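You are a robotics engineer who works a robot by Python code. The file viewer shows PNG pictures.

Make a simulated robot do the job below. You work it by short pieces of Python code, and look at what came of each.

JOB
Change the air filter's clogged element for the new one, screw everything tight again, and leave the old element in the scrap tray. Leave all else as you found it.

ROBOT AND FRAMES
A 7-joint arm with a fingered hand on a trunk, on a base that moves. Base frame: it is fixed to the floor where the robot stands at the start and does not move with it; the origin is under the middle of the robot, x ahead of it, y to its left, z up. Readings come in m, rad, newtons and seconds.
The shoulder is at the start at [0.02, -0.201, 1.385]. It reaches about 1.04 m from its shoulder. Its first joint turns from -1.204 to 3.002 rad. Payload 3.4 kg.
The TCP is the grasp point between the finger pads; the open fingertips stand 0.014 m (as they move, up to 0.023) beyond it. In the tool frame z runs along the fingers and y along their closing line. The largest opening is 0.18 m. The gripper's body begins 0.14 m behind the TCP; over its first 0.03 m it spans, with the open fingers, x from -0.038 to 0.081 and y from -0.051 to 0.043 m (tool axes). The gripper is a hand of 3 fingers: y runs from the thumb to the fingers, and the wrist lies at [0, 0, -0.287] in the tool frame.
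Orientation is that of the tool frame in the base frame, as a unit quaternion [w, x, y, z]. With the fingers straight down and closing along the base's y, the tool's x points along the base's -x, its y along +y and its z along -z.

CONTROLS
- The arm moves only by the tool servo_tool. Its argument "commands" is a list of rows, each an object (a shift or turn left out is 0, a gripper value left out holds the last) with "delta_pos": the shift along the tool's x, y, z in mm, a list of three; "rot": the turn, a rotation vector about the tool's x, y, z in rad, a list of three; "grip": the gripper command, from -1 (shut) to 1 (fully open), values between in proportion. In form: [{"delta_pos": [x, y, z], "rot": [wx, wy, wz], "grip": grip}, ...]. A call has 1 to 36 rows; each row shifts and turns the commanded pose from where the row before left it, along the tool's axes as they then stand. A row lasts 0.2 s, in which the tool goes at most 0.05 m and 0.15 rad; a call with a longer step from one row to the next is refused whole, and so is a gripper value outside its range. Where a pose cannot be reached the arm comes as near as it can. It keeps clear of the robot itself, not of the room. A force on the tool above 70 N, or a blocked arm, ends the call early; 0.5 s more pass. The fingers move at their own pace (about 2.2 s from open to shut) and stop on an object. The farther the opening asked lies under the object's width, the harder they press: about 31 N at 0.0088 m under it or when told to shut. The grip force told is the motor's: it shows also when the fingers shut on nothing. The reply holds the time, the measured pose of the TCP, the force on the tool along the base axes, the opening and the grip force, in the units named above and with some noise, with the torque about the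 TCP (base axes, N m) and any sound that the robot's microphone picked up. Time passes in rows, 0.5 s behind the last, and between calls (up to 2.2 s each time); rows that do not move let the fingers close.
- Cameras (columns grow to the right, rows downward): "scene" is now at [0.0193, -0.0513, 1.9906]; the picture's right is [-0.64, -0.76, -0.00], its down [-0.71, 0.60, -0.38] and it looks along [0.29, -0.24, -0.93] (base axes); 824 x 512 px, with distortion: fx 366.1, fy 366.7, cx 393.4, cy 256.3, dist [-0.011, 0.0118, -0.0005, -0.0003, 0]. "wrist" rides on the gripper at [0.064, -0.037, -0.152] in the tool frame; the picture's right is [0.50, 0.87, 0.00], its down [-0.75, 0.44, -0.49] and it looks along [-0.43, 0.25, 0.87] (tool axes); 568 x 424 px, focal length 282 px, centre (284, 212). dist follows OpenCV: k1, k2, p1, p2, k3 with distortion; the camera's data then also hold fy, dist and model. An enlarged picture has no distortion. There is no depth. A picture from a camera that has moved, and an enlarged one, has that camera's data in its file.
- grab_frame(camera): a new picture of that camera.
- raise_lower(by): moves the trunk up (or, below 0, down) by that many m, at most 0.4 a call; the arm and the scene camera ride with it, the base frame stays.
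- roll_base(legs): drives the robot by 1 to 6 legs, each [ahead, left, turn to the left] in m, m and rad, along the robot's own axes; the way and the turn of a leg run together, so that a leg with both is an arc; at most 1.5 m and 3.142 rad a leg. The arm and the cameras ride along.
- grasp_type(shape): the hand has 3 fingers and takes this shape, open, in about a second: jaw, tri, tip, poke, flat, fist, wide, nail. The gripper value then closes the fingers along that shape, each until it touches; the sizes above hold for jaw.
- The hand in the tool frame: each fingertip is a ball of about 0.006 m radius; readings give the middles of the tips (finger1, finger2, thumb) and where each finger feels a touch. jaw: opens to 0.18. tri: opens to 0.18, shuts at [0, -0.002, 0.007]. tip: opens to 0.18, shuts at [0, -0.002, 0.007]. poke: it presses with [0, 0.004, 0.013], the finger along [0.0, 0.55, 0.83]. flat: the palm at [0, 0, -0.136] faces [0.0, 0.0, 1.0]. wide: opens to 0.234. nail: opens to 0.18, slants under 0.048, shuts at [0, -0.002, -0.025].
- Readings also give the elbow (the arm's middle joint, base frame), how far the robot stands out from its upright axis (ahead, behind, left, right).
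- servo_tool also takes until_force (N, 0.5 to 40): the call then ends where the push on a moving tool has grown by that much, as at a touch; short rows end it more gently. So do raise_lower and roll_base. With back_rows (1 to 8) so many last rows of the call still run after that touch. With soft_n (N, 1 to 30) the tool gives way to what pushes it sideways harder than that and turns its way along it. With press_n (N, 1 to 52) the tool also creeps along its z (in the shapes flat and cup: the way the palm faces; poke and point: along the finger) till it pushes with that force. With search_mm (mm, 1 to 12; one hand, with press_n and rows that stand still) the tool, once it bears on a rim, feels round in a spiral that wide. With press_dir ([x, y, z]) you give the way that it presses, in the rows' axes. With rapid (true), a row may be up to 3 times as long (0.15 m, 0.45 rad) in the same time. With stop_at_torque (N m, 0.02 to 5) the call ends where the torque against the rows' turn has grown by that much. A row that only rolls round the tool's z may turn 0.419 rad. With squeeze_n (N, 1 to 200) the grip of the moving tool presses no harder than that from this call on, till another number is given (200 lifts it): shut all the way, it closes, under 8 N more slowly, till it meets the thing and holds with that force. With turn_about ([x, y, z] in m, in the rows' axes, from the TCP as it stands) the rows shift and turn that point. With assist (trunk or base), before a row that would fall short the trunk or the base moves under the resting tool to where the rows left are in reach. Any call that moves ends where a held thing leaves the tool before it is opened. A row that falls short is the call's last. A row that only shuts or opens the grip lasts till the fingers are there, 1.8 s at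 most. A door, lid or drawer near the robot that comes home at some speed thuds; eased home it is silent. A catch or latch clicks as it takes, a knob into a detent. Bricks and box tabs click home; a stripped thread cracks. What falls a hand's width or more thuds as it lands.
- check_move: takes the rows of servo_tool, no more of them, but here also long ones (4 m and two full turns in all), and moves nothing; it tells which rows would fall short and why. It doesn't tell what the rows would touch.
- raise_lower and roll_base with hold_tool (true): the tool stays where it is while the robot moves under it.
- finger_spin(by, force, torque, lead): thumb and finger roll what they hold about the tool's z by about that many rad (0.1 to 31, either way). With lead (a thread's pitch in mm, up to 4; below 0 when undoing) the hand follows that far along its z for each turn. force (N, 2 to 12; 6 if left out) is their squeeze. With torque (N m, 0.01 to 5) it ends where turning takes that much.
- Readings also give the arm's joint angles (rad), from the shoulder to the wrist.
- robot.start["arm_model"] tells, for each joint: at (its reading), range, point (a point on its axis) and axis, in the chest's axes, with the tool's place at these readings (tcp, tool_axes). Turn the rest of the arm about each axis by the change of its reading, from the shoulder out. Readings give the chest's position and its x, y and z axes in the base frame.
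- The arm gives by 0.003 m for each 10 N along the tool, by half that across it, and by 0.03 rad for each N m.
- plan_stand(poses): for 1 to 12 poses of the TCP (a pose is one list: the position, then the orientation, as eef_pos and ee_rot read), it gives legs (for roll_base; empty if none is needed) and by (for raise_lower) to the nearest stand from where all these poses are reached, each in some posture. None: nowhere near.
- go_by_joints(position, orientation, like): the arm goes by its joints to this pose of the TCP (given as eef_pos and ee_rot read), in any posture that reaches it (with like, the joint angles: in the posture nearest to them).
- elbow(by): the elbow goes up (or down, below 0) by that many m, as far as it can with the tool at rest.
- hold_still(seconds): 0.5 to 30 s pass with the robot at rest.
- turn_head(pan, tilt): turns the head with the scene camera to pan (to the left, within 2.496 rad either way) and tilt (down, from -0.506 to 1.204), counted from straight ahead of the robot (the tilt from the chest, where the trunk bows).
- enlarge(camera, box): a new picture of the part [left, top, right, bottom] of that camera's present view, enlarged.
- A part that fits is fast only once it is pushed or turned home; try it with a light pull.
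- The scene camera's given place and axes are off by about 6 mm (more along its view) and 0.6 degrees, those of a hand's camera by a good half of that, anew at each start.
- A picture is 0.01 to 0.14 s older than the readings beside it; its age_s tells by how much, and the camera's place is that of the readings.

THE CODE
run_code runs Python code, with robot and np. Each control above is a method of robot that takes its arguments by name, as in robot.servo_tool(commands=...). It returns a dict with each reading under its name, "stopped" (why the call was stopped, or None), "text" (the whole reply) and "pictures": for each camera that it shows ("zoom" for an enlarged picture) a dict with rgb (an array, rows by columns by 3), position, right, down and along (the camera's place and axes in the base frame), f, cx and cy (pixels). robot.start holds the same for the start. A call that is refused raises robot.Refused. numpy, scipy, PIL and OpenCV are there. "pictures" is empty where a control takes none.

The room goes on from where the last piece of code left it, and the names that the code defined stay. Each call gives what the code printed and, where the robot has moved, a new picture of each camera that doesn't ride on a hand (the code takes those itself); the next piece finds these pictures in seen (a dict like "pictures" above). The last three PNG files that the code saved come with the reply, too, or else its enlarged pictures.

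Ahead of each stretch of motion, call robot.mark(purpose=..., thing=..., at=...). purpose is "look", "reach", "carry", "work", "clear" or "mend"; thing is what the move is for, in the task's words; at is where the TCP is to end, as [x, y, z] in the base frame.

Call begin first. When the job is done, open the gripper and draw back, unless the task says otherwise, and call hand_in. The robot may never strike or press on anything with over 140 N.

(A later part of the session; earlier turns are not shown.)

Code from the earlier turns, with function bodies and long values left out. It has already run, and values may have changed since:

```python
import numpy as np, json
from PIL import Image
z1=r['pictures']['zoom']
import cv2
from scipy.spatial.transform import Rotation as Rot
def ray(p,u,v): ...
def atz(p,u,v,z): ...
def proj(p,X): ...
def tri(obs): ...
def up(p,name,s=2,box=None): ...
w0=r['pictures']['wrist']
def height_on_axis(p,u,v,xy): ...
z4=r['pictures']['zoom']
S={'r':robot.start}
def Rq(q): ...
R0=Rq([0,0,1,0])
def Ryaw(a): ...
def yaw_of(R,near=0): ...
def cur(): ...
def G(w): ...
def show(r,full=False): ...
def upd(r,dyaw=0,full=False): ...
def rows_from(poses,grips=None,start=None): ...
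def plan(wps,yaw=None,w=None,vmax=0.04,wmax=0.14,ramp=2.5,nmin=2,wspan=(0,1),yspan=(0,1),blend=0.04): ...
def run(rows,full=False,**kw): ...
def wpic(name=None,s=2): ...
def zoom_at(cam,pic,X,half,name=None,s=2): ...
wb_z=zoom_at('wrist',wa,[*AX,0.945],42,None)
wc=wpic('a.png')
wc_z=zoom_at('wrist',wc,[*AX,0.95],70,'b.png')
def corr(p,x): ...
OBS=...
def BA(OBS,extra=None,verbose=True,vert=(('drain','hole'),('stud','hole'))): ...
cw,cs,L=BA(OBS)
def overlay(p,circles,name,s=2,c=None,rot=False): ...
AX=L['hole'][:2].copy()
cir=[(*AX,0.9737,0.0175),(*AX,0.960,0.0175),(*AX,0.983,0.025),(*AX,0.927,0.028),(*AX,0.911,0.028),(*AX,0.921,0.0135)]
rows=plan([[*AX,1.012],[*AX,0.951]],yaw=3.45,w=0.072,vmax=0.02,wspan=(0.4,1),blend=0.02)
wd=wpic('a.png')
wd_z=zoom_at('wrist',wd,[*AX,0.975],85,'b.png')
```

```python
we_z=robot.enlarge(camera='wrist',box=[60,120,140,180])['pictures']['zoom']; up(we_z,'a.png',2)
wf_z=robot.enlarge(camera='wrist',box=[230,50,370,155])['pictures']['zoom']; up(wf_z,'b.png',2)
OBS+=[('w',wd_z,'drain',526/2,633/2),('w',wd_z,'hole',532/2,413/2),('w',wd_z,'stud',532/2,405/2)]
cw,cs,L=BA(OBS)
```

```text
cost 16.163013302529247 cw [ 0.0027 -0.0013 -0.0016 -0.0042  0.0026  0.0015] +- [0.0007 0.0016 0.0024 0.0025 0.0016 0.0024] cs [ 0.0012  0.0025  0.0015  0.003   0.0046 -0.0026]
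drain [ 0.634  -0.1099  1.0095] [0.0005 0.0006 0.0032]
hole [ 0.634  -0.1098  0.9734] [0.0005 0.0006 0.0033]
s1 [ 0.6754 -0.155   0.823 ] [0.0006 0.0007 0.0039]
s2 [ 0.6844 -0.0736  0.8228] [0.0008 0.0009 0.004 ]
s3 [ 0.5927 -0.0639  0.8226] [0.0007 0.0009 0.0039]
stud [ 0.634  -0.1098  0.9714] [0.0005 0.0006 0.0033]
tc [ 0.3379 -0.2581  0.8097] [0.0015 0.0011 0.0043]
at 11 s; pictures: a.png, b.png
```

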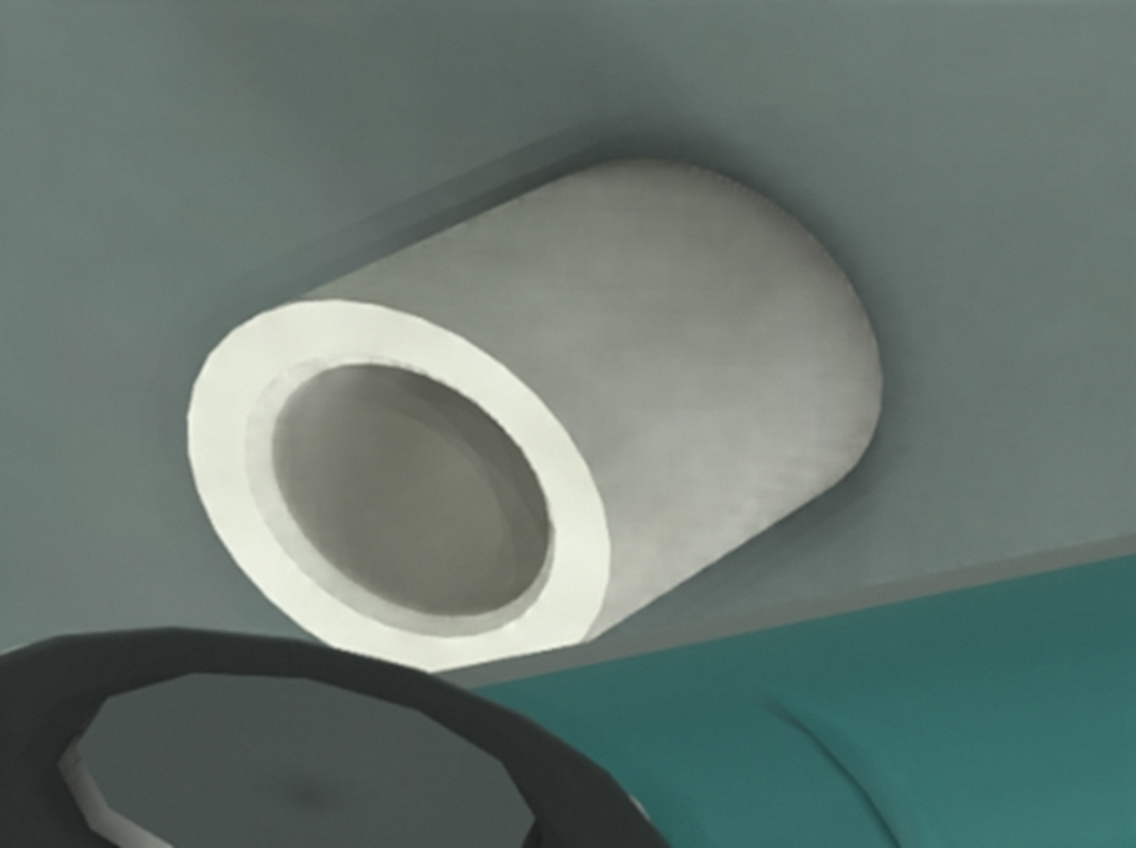

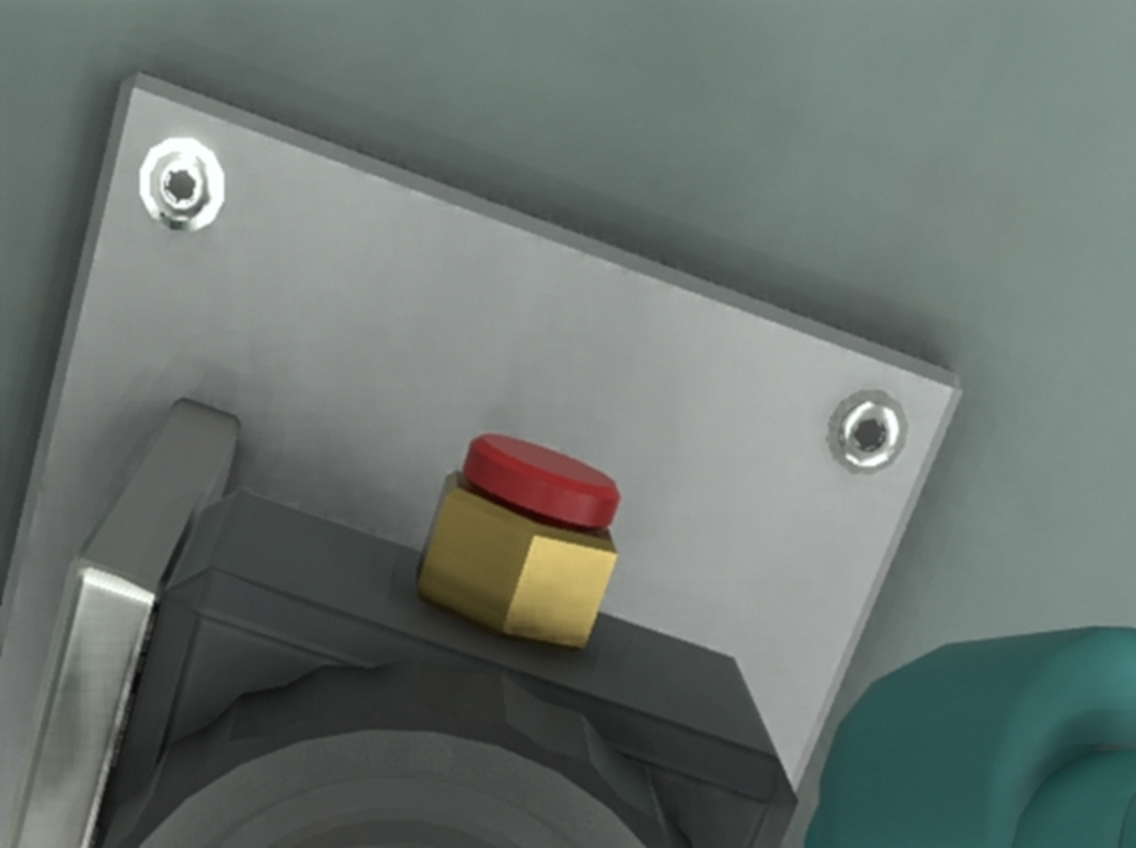

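```python
OBS+=[('w',wf_z,'s2',180/2,185/2),('w',wf_z,'s1',869/2,434/2),('w',we_z,'new',398/2,492/2),('s',z4,'new',596/1.5,350/1.5)]
cw,cs,L=BA(OBS)
AX=L['hole'][:2].copy()
robot.mark(purpose='work',thing="air filter's bowl",at=[*map(float,AX),0.951])
P,R=cur()
rows=rows_from([(np.array([*AX,0.951]),Ryaw(S['yaw']))])+[{'grip':-1},{},{}]
rows[0]['grip']=-1
print(rows[0]); run(rows,full=True)
```

```text
cost 20.109357809700867 cw [ 0.0029 -0.0007 -0.0017 -0.0068  0.0028  0.0024] +- [0.0007 0.0016 0.0024 0.0018 0.0015 0.0022] cs [-0.0007  0.0045  0.0025  0.0054  0.0054 -0.0004]
drain [ 0.6343 -0.1102  1.0114] [0.0005 0.0005 0.0029]
hole [ 0.6343 -0.1102  0.9757] [0.0005 0.0005 0.003 ]
new [0.5878 0.0599 0.8522] [0.0008 0.0011 0.0032]
s1 [ 0.6754 -0.1556  0.8263] [0.0006 0.0006 0.0033]
s2 [ 0.6842 -0.0745  0.8265] [0.0007 0.0007 0.0034]
s3 [ 0.5933 -0.0647  0.8258] [0.0006 0.0007 0.0034]
stud [ 0.6342 -0.1101  0.9738] [0.0005 0.0006 0.003 ]
tc [ 0.3392 -0.2577  0.812 ] [0.0012 0.001  0.0038]
{'delta_pos': [0.9251659921648195, -0.62133522951624, -0.2010804045381348], 'rot': [-0.001665717383284562, 0.0022856122077962227, -3.885781881227957e-16], 'grip': -1}
time: 12.6
eef_pos: [0.6354, -0.1096, 0.9499]
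ee_rot: [0.0, 0.988, -0.154, -0.001]
ft_force: [-0.3, 2.2, 0.1]
mean force: [-0.19, 0.49, 0.02]
moment: [-0.01, 0.02, 0.02]
finger_gap: 0.0475
finger_force: 30.7
shape: tip
fingertips: [[0.0255, 0.0149, 0.0072], [-0.0247, 0.0153, 0.0071], [-0.0007, -0.0285, 0.0074]]
touch: [[0.023, 0.0135, 0.0066], [-0.0215, 0.013, 0.0069], [0.0003, -0.0261, 0.0067]]
joint angles: [1.002, 0.396, -1.084, 1.47, 1.018, -1.731, 2.777]
elbow: [0.3369, -0.3202, 1.1986]
joints allow a turn about the tool's z of: [1.047, -5.76]
trunk travel left (down, up): [-0.491, 0.051]
robot x, y, heading: [0.0034, -0.0017, 0.001]
stands out: [0.731, 0.256, 0.24, 0.411]
chest position: [0.0058, -0.0048, 1.3844]
chest axes: [[1.0, 0.0001, -0.0051], [0.0, 1.0, 0.003], [0.0051, -0.003, 1.0]]
head pan, tilt: [-0.7, 1.176]
at 13 s; pictures: scene
```

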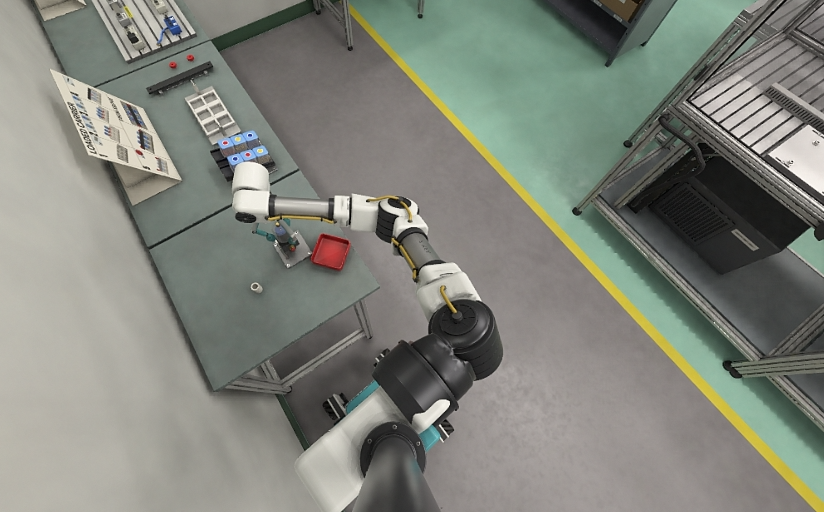

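```python
wg=wpic(); b0=zoom_at('wrist',wg,[*AX,0.975],85,'a.png')
def roll(a,n): return [{'rot':[0,0,float(a/n)]} for _ in range(n)]
run(roll(-0.10,3),full=True,stop_at_torque=2.5)
b1=zoom_at('wrist',wg,[*AX,0.975],85,'b.png')
```

```text
time: 13.7
eef_pos: [0.6358, -0.1095, 0.9495]
ee_rot: [0.002, 0.994, -0.11, -0.004]
ft_force: [1.3, 2.1, 0.7]
moment: [-0.08, -0.06, -0.28]
finger_gap: 0.0474
finger_force: 31.6
shape: tip
fingertips: [[0.0228, 0.0161, 0.0058], [-0.0254, 0.0132, 0.0069], [-0.0004, -0.0281, 0.0056]]
touch: [[0.0217, 0.0147, 0.0055], [-0.024, 0.0125, 0.0066], [0.0005, -0.0256, 0.0054]]
joint angles: [1.011, 0.396, -1.094, 1.461, 1.028, -1.728, 2.69]
elbow: [0.339, -0.3257, 1.2039]
joints allow a turn about the tool's z of: [1.222, -5.76]
trunk travel left (down, up): [-0.491, 0.051]
robot x, y, heading: [0.0034, -0.0017, 0.001]
stands out: [0.73, 0.256, 0.24, 0.411]
chest position: [0.0064, -0.003, 1.3854]
chest axes: [[1.0, 0.0, -0.0057], [0.0, 1.0, 0.0025], [0.0057, -0.0025, 1.0]]
head pan, tilt: [-0.7, 1.176]
at 14 s; pictures: scene, a.png, b.png
```

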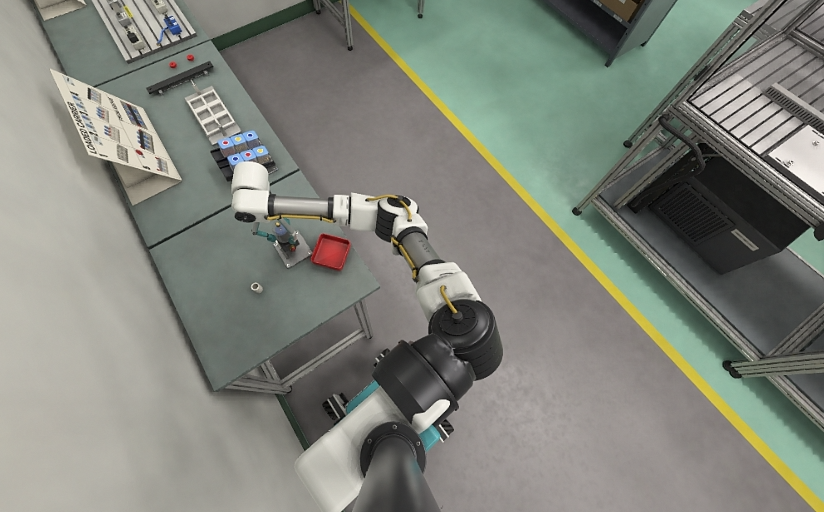

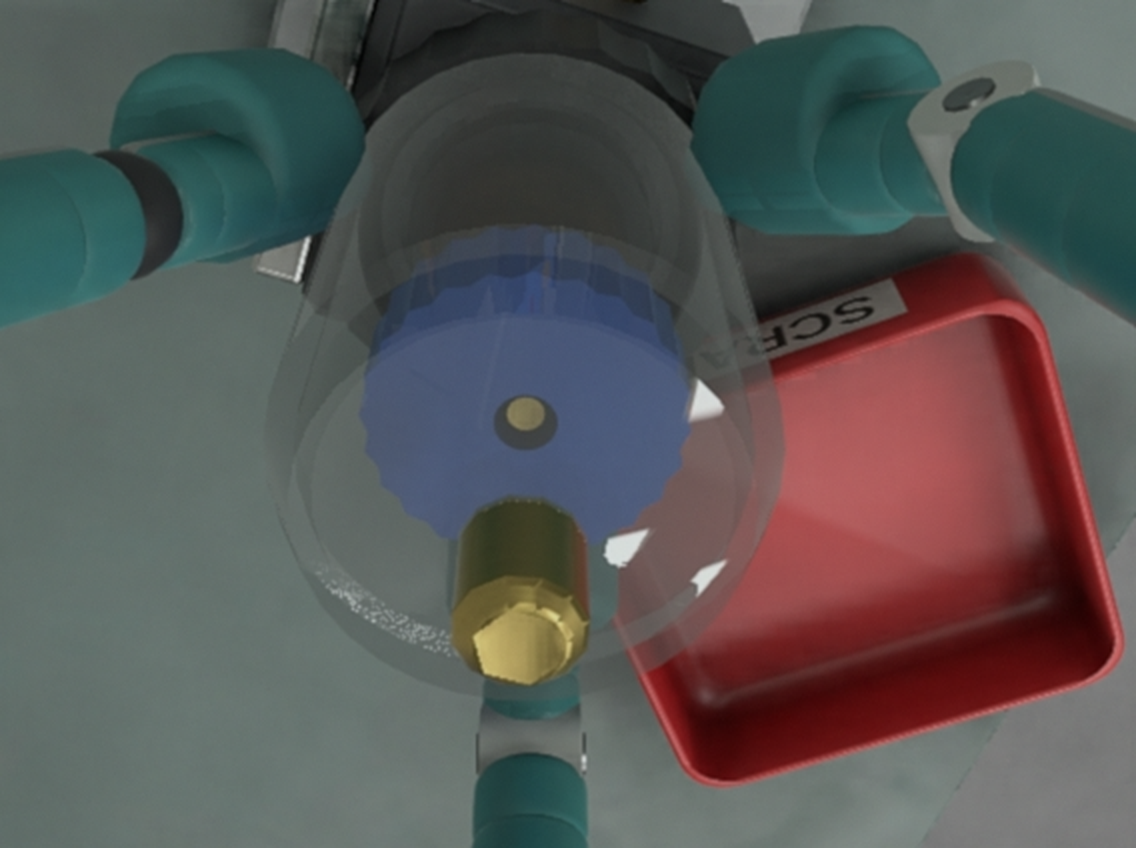

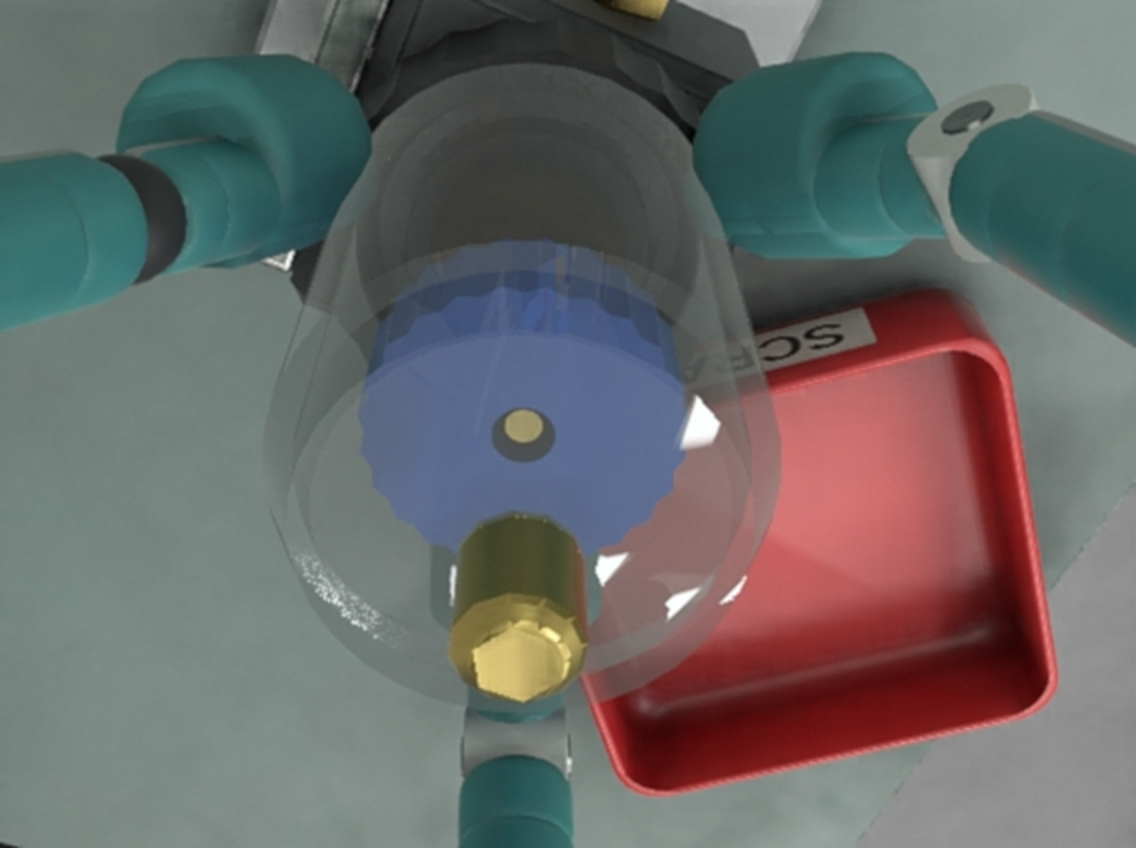

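```python
run(roll(-0.2,3),full=True,stop_at_torque=2.5)
b2=zoom_at('wrist',wg,[*AX,0.975],85,'b.png')
```

```text
time: 14.9
eef_pos: [0.6352, -0.1088, 0.9481]
ee_rot: [-0.001, 1.0, -0.009, -0.002]
ft_force: [0.3, 3.9, -0.2]
moment: [-0.08, 0.03, -0.23]
finger_gap: 0.0474
finger_force: 31.2
shape: tip
fingertips: [[0.0236, 0.0154, 0.0061], [-0.0256, 0.0143, 0.0068], [-0.0004, -0.0281, 0.0056]]
touch: [[0.0218, 0.0141, 0.0054], [-0.0233, 0.0116, 0.0075], [0.0003, -0.0249, 0.006]]
joint angles: [1.023, 0.407, -1.115, 1.466, 1.045, -1.712, 2.494]
elbow: [0.3379, -0.3293, 1.2047]
joints allow a turn about the tool's z of: [1.396, -5.585]
trunk travel left (down, up): [-0.491, 0.051]
robot x, y, heading: [0.0034, -0.0017, 0.001]
stands out: [0.722, 0.256, 0.24, 0.414]
chest position: [0.0054, -0.0033, 1.3847]
chest axes: [[1.0, 0.0, -0.0052], [0.0, 1.0, 0.0022], [0.0052, -0.0022, 1.0]]
head pan, tilt: [-0.7, 1.176]
at 15 s; pictures: scene, b.png
```

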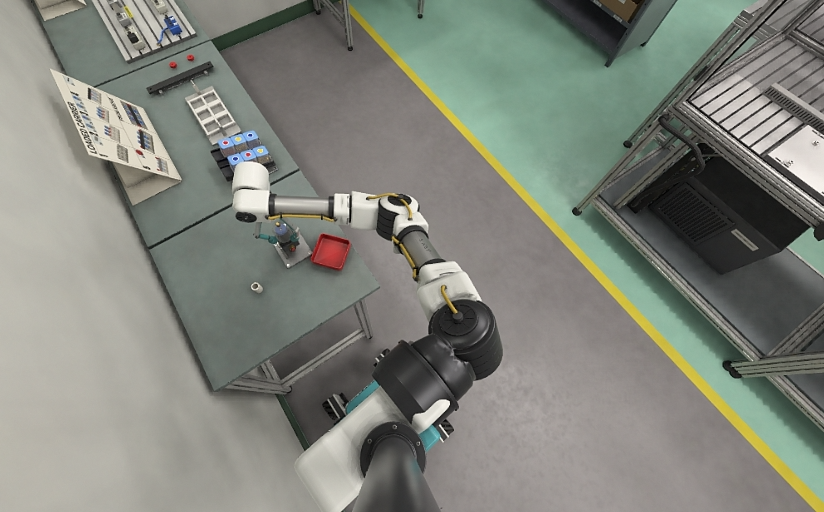

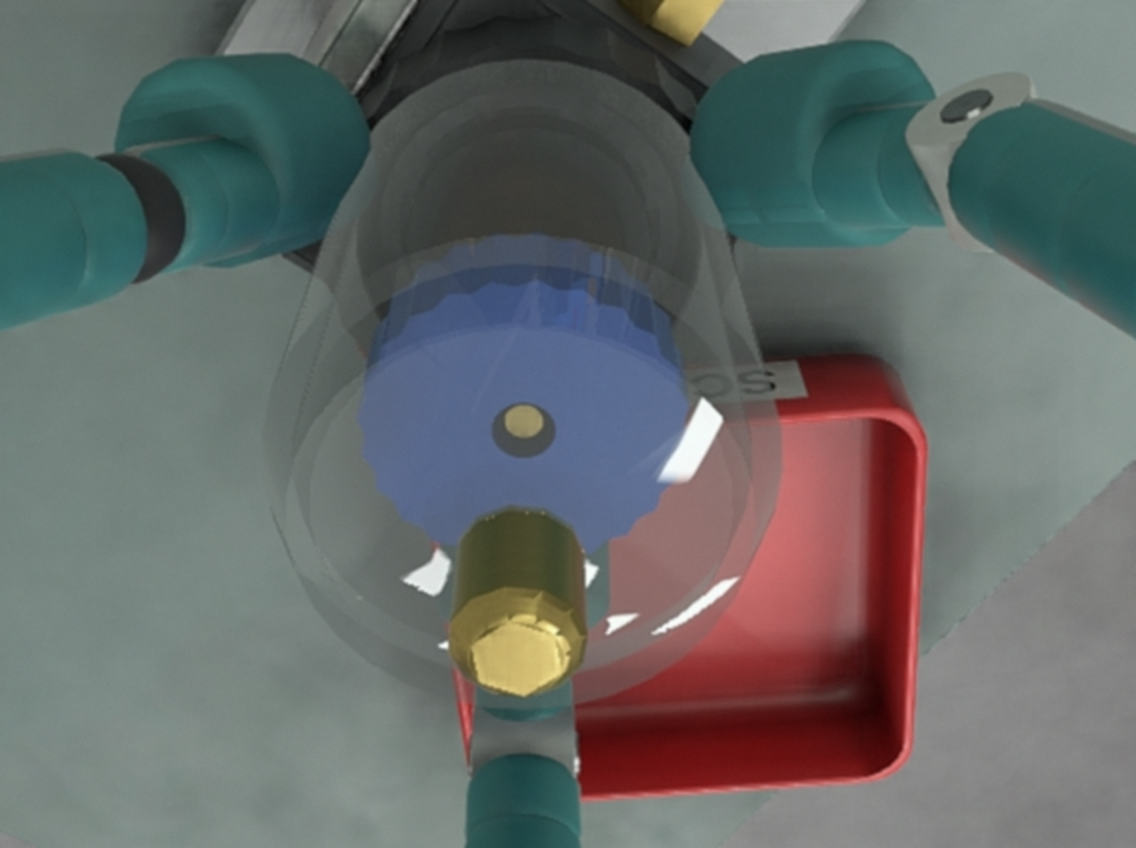

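```python
def spin_rows(a,lead=0.0,wmax=0.41,ramp=2.0):
    n=2
    while True:
        k=np.arange(n)+0.5; v=np.minimum(1,np.minimum(k,n-k)/ramp)
        if abs(a)*v.max()/v.sum()<=wmax: break
        n+=1
    return [({'rot':[0,0,float(x)],'delta_pos':[0,0,float(x/2/np.pi*lead)]} if lead else {'rot':[0,0,float(x)]}) for x in a*v/v.sum()]
try:
    run(spin_rows(-5.3,2.0),full=True,stop_at_torque=1.5)
except robot.Refused as e:
    print('refused',e)
b3=zoom_at('wrist',wg,[*AX,0.975],85,'b.png'); wh=wpic('a.png')
```

```text
time: 18.5
eef_pos: [0.6351, -0.1093, 0.9507]
ee_rot: [0.001, 0.88, -0.474, -0.003]
ft_force: [1.5, 2.8, 0.4]
moment: [-0.03, 0.01, -0.02]
finger_gap: 0.0475
finger_force: 31.0
shape: tip
fingertips: [[0.0249, 0.0154, 0.0062], [-0.0256, 0.0143, 0.0068], [-0.0004, -0.0281, 0.0056]]
touch: [[0.0223, 0.0135, 0.0065], [-0.0225, 0.0122, 0.0074], [-0.0001, -0.0251, 0.0065]]
joint angles: [1.339, 0.489, -1.602, 1.492, 1.374, -1.419, -2.702]
elbow: [0.3631, -0.3535, 1.2997]
joints allow a turn about the tool's z of: [6.283, -0.175]
trunk travel left (down, up): [-0.491, 0.051]
robot x, y, heading: [0.0034, -0.0017, 0.001]
stands out: [0.726, 0.256, 0.24, 0.429]
chest position: [0.0063, -0.0033, 1.3862]
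chest axes: [[1.0, 0.0, -0.0054], [0.0, 1.0, 0.0028], [0.0054, -0.0028, 1.0]]
head pan, tilt: [-0.7, 1.176]
at 18 s; pictures: scene, b.png, a.png
```

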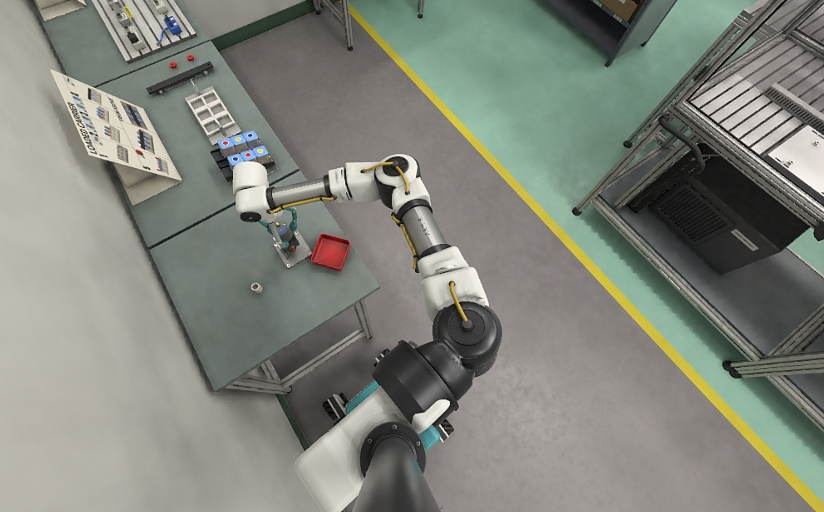

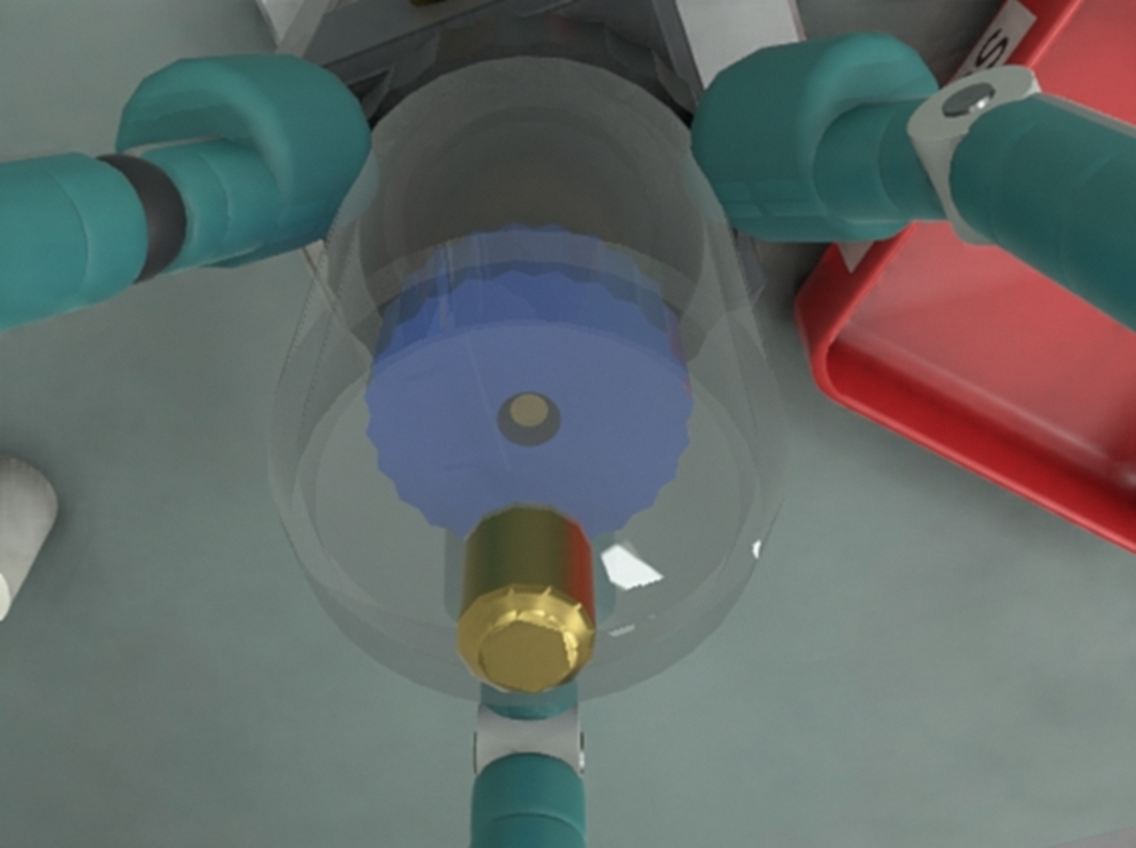

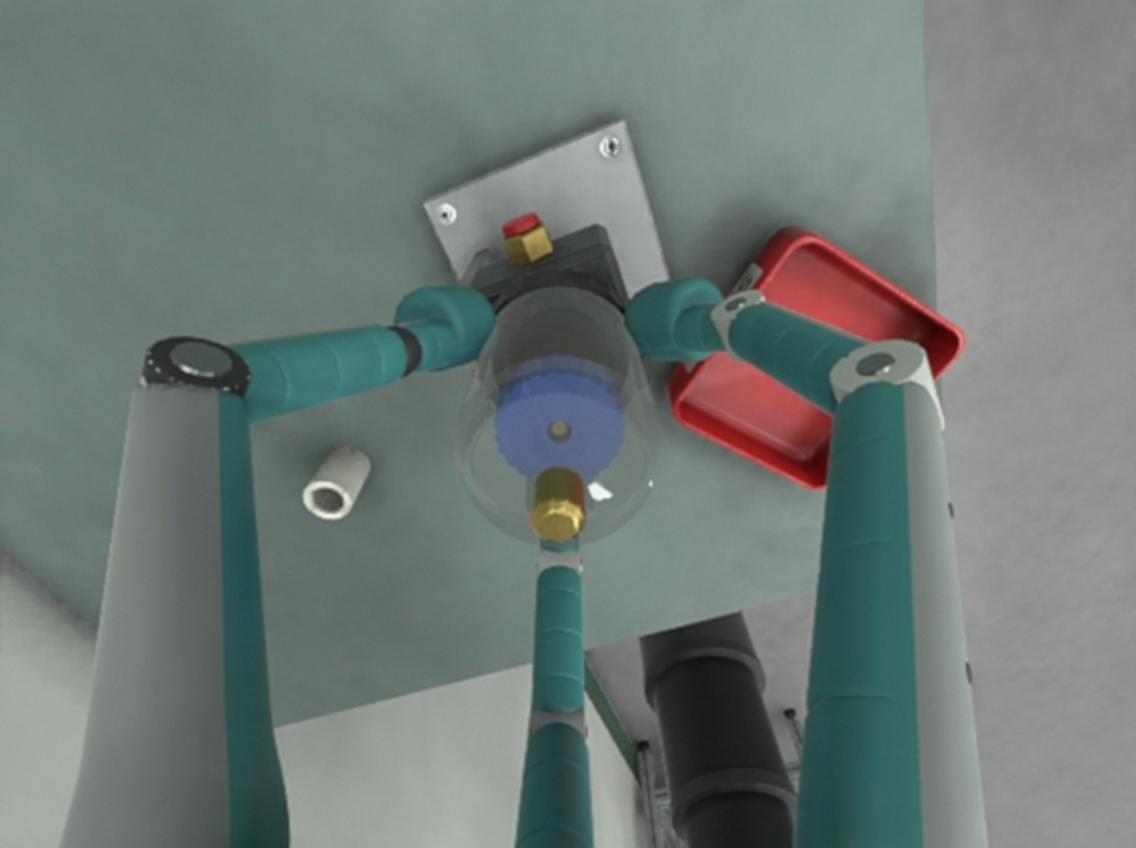

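```python
run([{'delta_pos':[0,0,-1.25]}]*2,until_force=5)
b4=zoom_at('wrist',wg,[*AX,0.975],85,'b.png')
```

```text
t 19.1 pos [0.635, -0.1093, 0.9509] yaw -2.156 zax [-0.0062  0.0011] F [2.0, 2.7, -1.8] M [0.01, -0.03, -0.08] gap 0.0475 gf 30.6 q7 -2.704 stop None
   > touch: [[0.0232, 0.0138, 0.0054], [-0.0219, 0.0126, 0.0072], [-0.0002, -0.0249, 0.0058]]
   > joints allow a turn about the tool's z of: [6.283, -0.175]
at 19 s; pictures: scene, b.png
```

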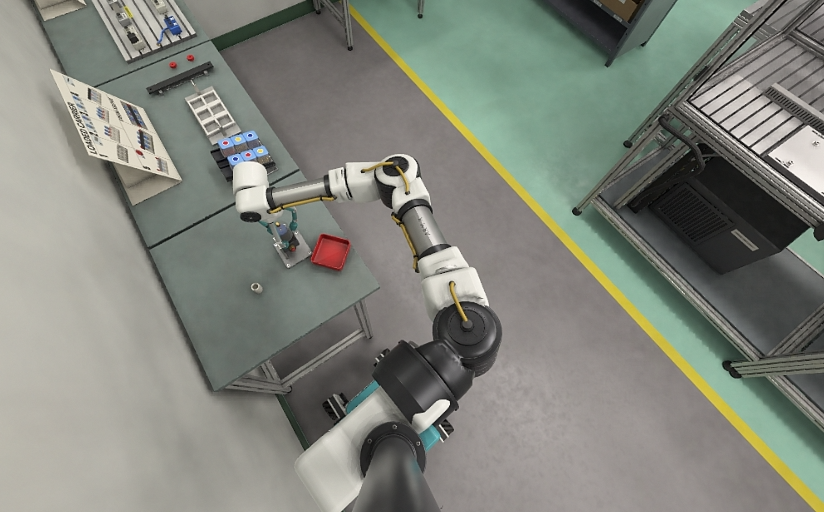

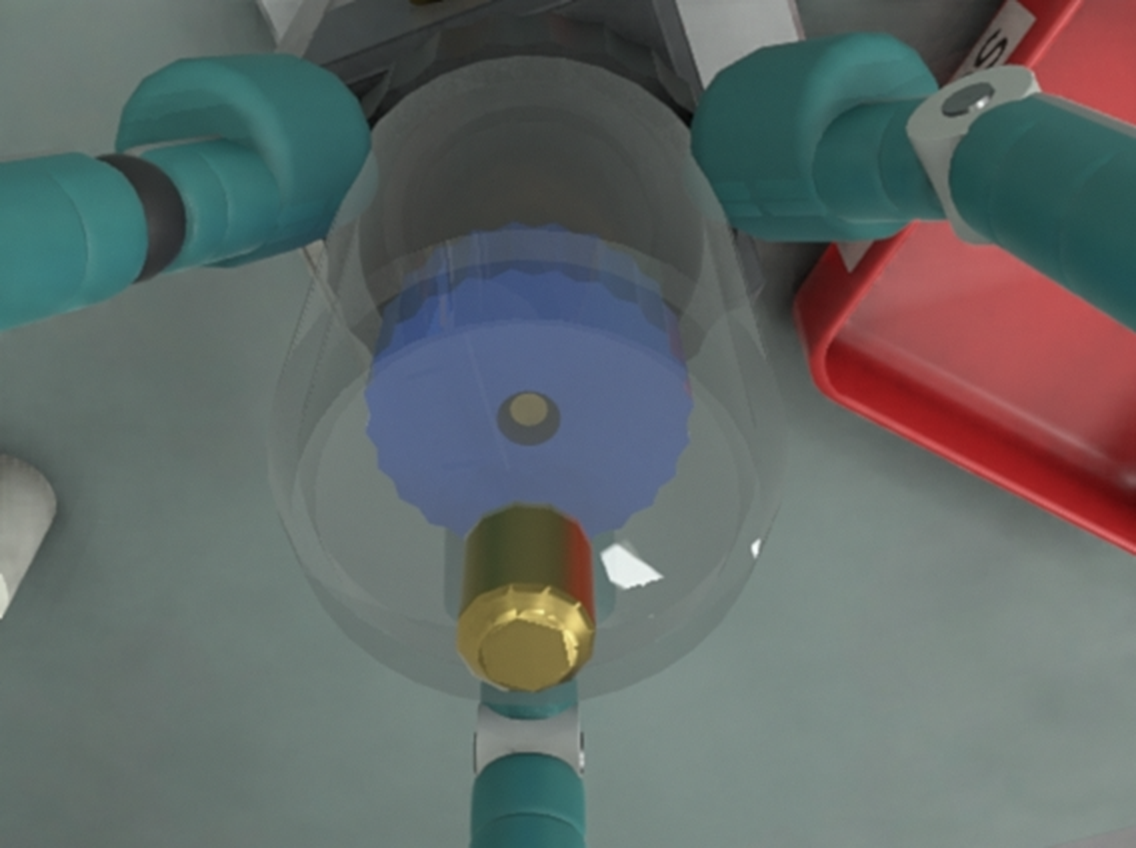

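```python
def rewind(a,w,to=None,close=True,**kw):
    """let go, turn the wrist by a, (shift to 'to' on the way) and grip again"""
    P,R=cur(); rows=spin_rows(a); n=len(rows)
    if to is not None:
        d=np.array(to)-P; Rr=R
        for r_ in rows:
            r_['delta_pos']=[float(x) for x in Rr.inv().apply(d)*1000/n]; Rr=Rr*Rot.from_rotvec(r_['rot'])
    rows=[{'grip':G(w)}]+rows+([{},{'grip':-1}] if close else [])
    return run(rows,**kw)
AX=np.array([0.6349,-0.1096])
rewind(5.55,0.066,full=True)
b5=zoom_at('wrist',wg,[*AX,0.975],85,'a.png')
```

```text
time: 26.2
eef_pos: [0.6349, -0.1091, 0.953]
ee_rot: [-0.002, 0.992, -0.129, -0.003]
ft_force: [-0.7, 3.7, -0.7]
mean force: [0.22, 0.49, -0.1]
moment: [-0.02, 0.0, 0.04]
finger_gap: 0.0482
finger_force: 30.8
shape: tip
fingertips: [[0.0247, 0.0149, 0.007], [-0.0256, 0.0147, 0.0068], [-0.0004, -0.0281, 0.0056]]
touch: [[0.022, 0.0133, 0.0077], [-0.0223, 0.0142, 0.0067], [0.0005, -0.0258, 0.0059]]
joint angles: [0.997, 0.394, -1.072, 1.468, 1.014, -1.737, 2.719]
elbow: [0.3365, -0.3213, 1.2009]
joints allow a turn about the tool's z of: [1.047, -5.76]
trunk travel left (down, up): [-0.492, 0.051]
robot x, y, heading: [0.0034, -0.0017, 0.001]
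stands out: [0.73, 0.256, 0.24, 0.41]
chest position: [0.0059, -0.0036, 1.3863]
chest axes: [[1.0, 0.0001, -0.0052], [-0.0001, 1.0, 0.0027], [0.0052, -0.0027, 1.0]]
head pan, tilt: [-0.7, 1.176]
at 26 s; pictures: scene, a.png
```

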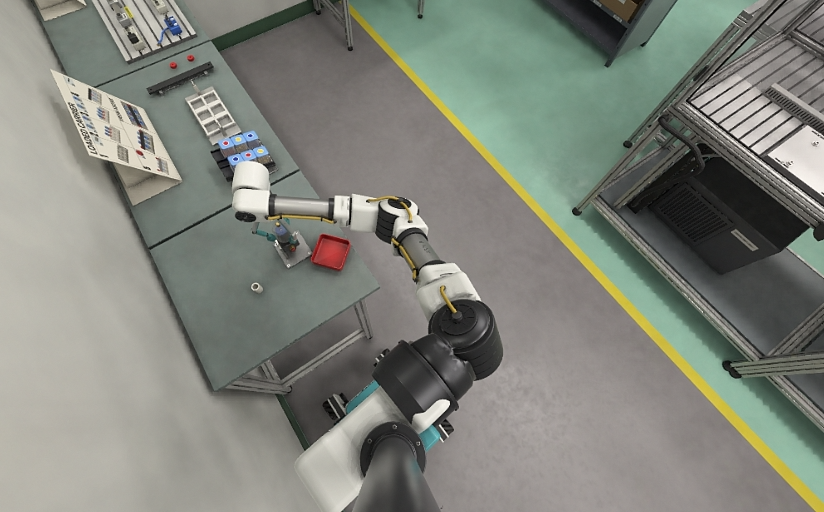

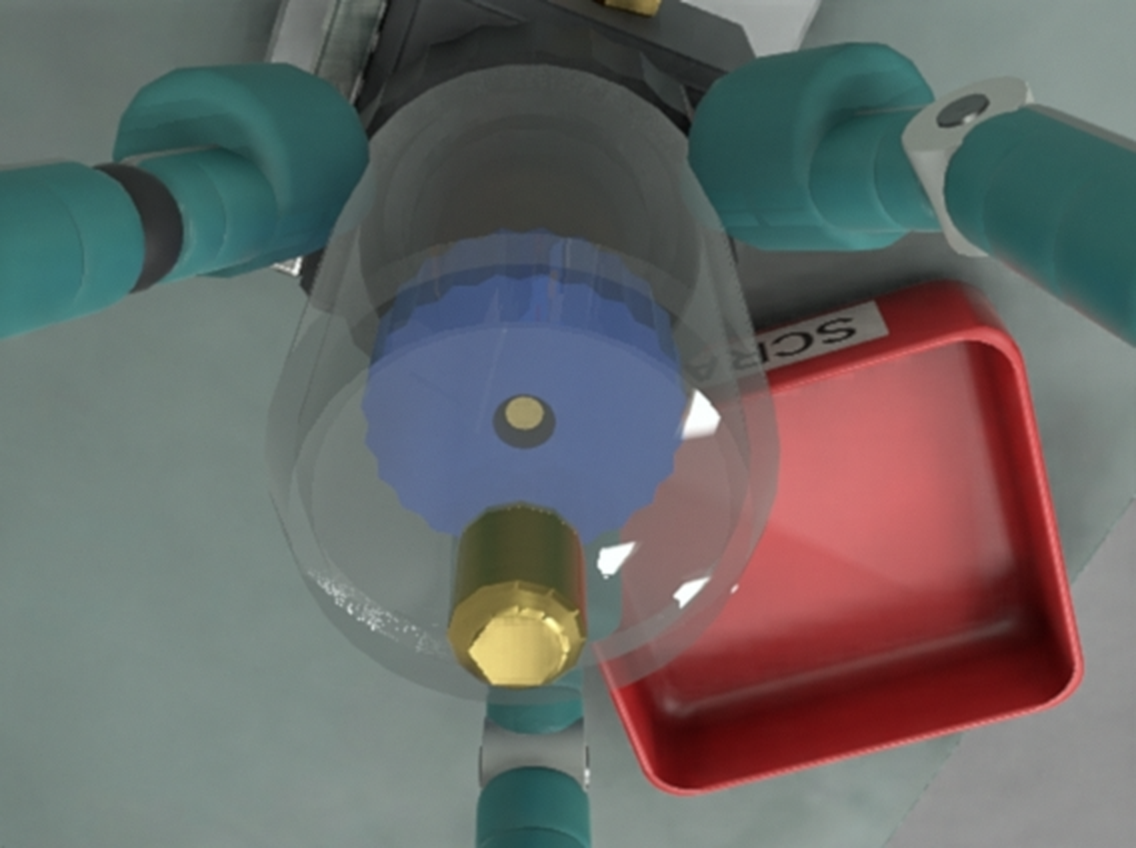

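```python
run(spin_rows(-5.55,2.0),stop_at_torque=1.0)
b6=zoom_at('wrist',wg,[*AX,0.975],85,'a.png')
run([{'delta_pos':[0,0,-1.5]}]*2,until_force=5)
b7=zoom_at('wrist',wg,[*AX,0.975],85,'b.png')
```

```text
t 30.0 pos [0.6347, -0.1103, 0.9553] yaw -2.154 zax [-0.0035  0.0019] F [3.1, 1.8, -0.4] M [0.0, -0.01, -0.04] gap 0.0479 gf 30.7 q7 -2.698 stop None
   > touch: [[0.021, 0.0126, 0.0067], [-0.0223, 0.0126, 0.006], [0.0004, -0.0262, 0.0061]]
   > joints allow a turn about the tool's z of: [6.109, -0.175]
t 30.8 pos [0.6347, -0.1104, 0.9556] yaw -2.153 zax [-0.0045  0.0001] F [4.0, 2.5, -3.9] M [0.02, -0.04, 0.0] gap 0.0479 gf 31.3 q7 -2.7 stop None
   > touch: [[0.0221, 0.0145, 0.0072], [-0.0232, 0.013, 0.007], [-0.0002, -0.026, 0.0059]]
   > joints allow a turn about the tool's z of: [6.109, -0.175]
at 31 s; pictures: scene, a.png, b.png
```

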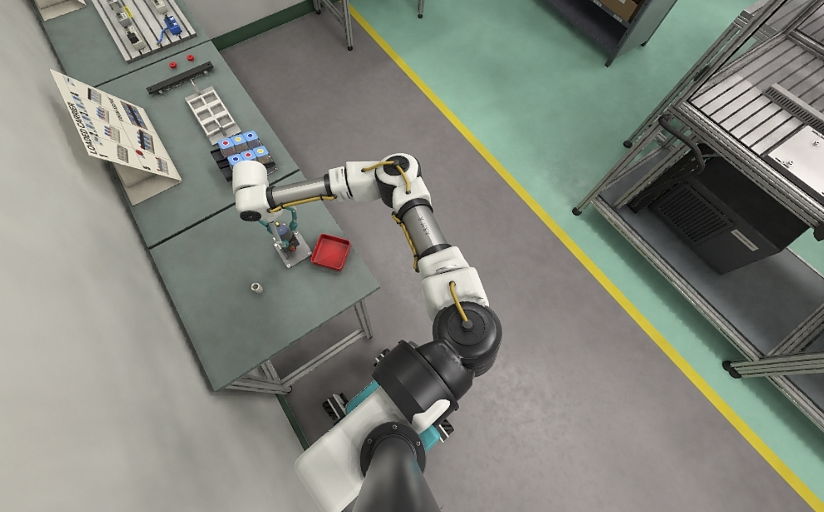

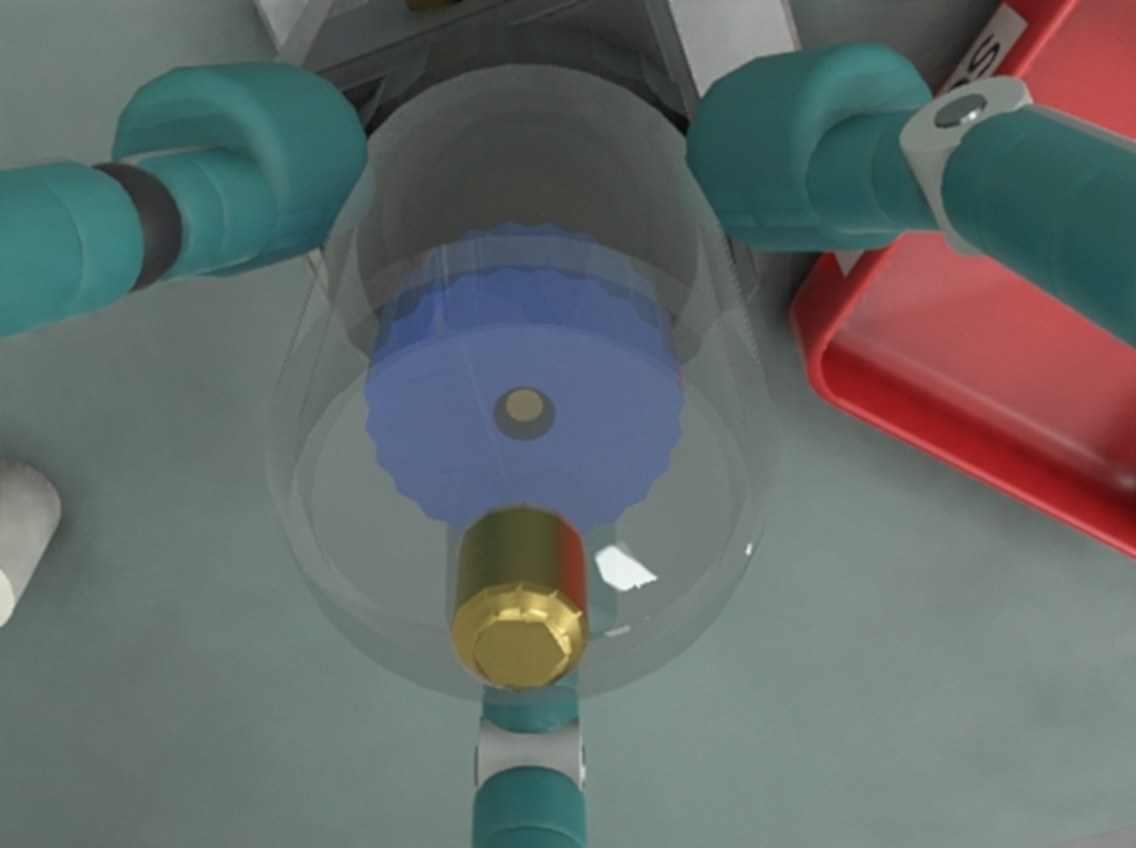

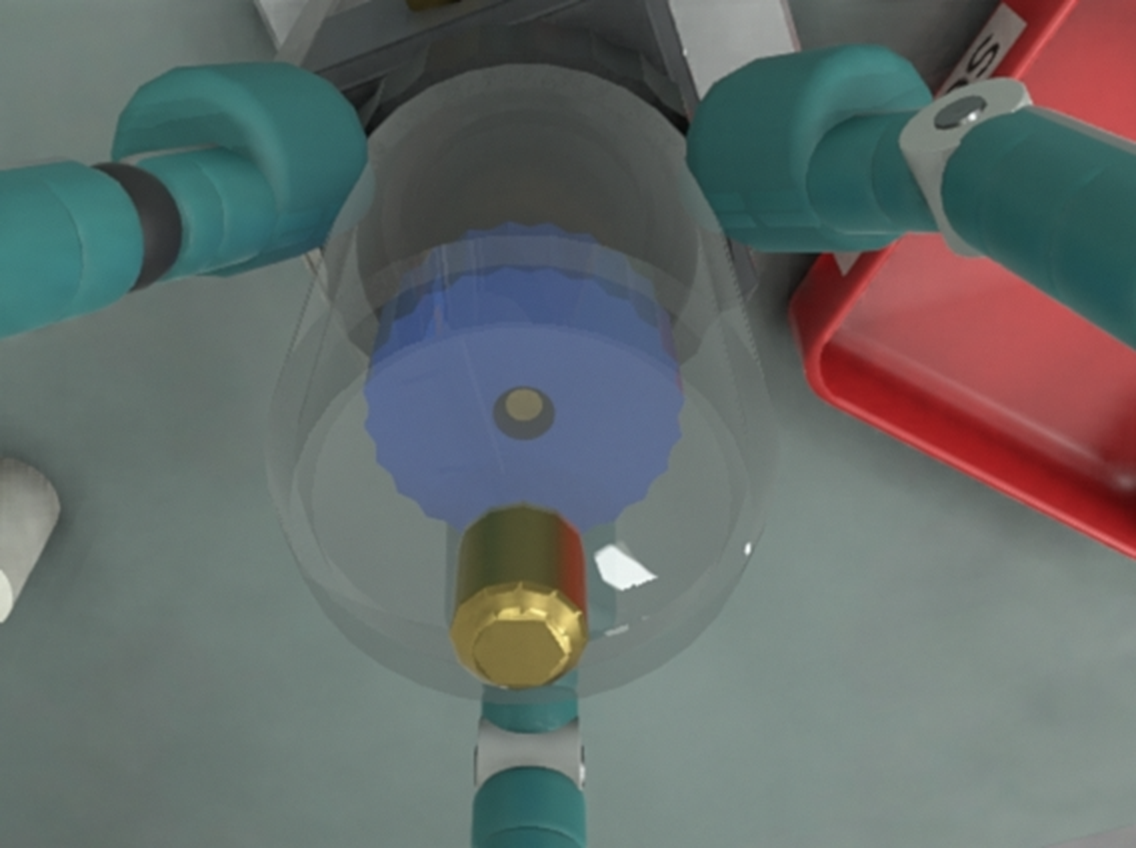

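```python
P,R=cur()
rewind(5.55,0.066,to=P+np.array([0.0008,0.001,-0.004]))
b8=zoom_at('wrist',wg,[*AX,0.975],85)
run(spin_rows(-5.55,2.0),stop_at_torque=1.0)
b9=zoom_at('wrist',wg,[*AX,0.975],85,'a.png')
run([{'delta_pos':[0,0,-1.5]}]*2,until_force=5)
b10=zoom_at('wrist',wg,[*AX,0.975],85,'b.png')
```

```text
t 37.3 pos [0.6354, -0.1077, 0.9541] yaw 3.402 zax [-0.0077  0.003 ] F [1.0, 1.5, -0.7] M [-0.07, 0.03, -0.03] gap 0.0472 gf 31.5 q7 2.721 stop None
   > mean force: [0.21, 0.35, -0.09]
   > touch: [[0.0228, 0.0133, 0.0071], [-0.0236, 0.0146, 0.007], [0.0001, -0.0239, 0.0066]]
   > joints allow a turn about the tool's z of: [1.047, -5.76]
t 41.1 pos [0.6358, -0.1089, 0.9568] yaw -2.149 zax [-0.0027 -0.0008] F [1.2, -0.6, -0.2] M [-0.05, 0.02, -0.07] gap 0.0471 gf 31.3 q7 -2.698 stop None
   > touch: [[0.0223, 0.0137, 0.0071], [-0.0239, 0.0139, 0.0074], [-0.0002, -0.0242, 0.0058]]
   > joints allow a turn about the tool's z of: [6.283, -0.175]
t 41.7 pos [0.6356, -0.1091, 0.957] yaw -2.149 zax [-0.0027 -0.0008] F [3.6, -0.4, -3.8] M [0.0, -0.03, 0.02] gap 0.0473 gf 31.8 q7 -2.698 stop None
   > touch: [[0.0224, 0.0138, 0.0066], [-0.0235, 0.0143, 0.0066], [-0.0008, -0.0239, 0.0064]]
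   > joints allow a turn about the tool's z of: [6.109, -0.175]
at 42 s; pictures: scene, a.png, b.png
```

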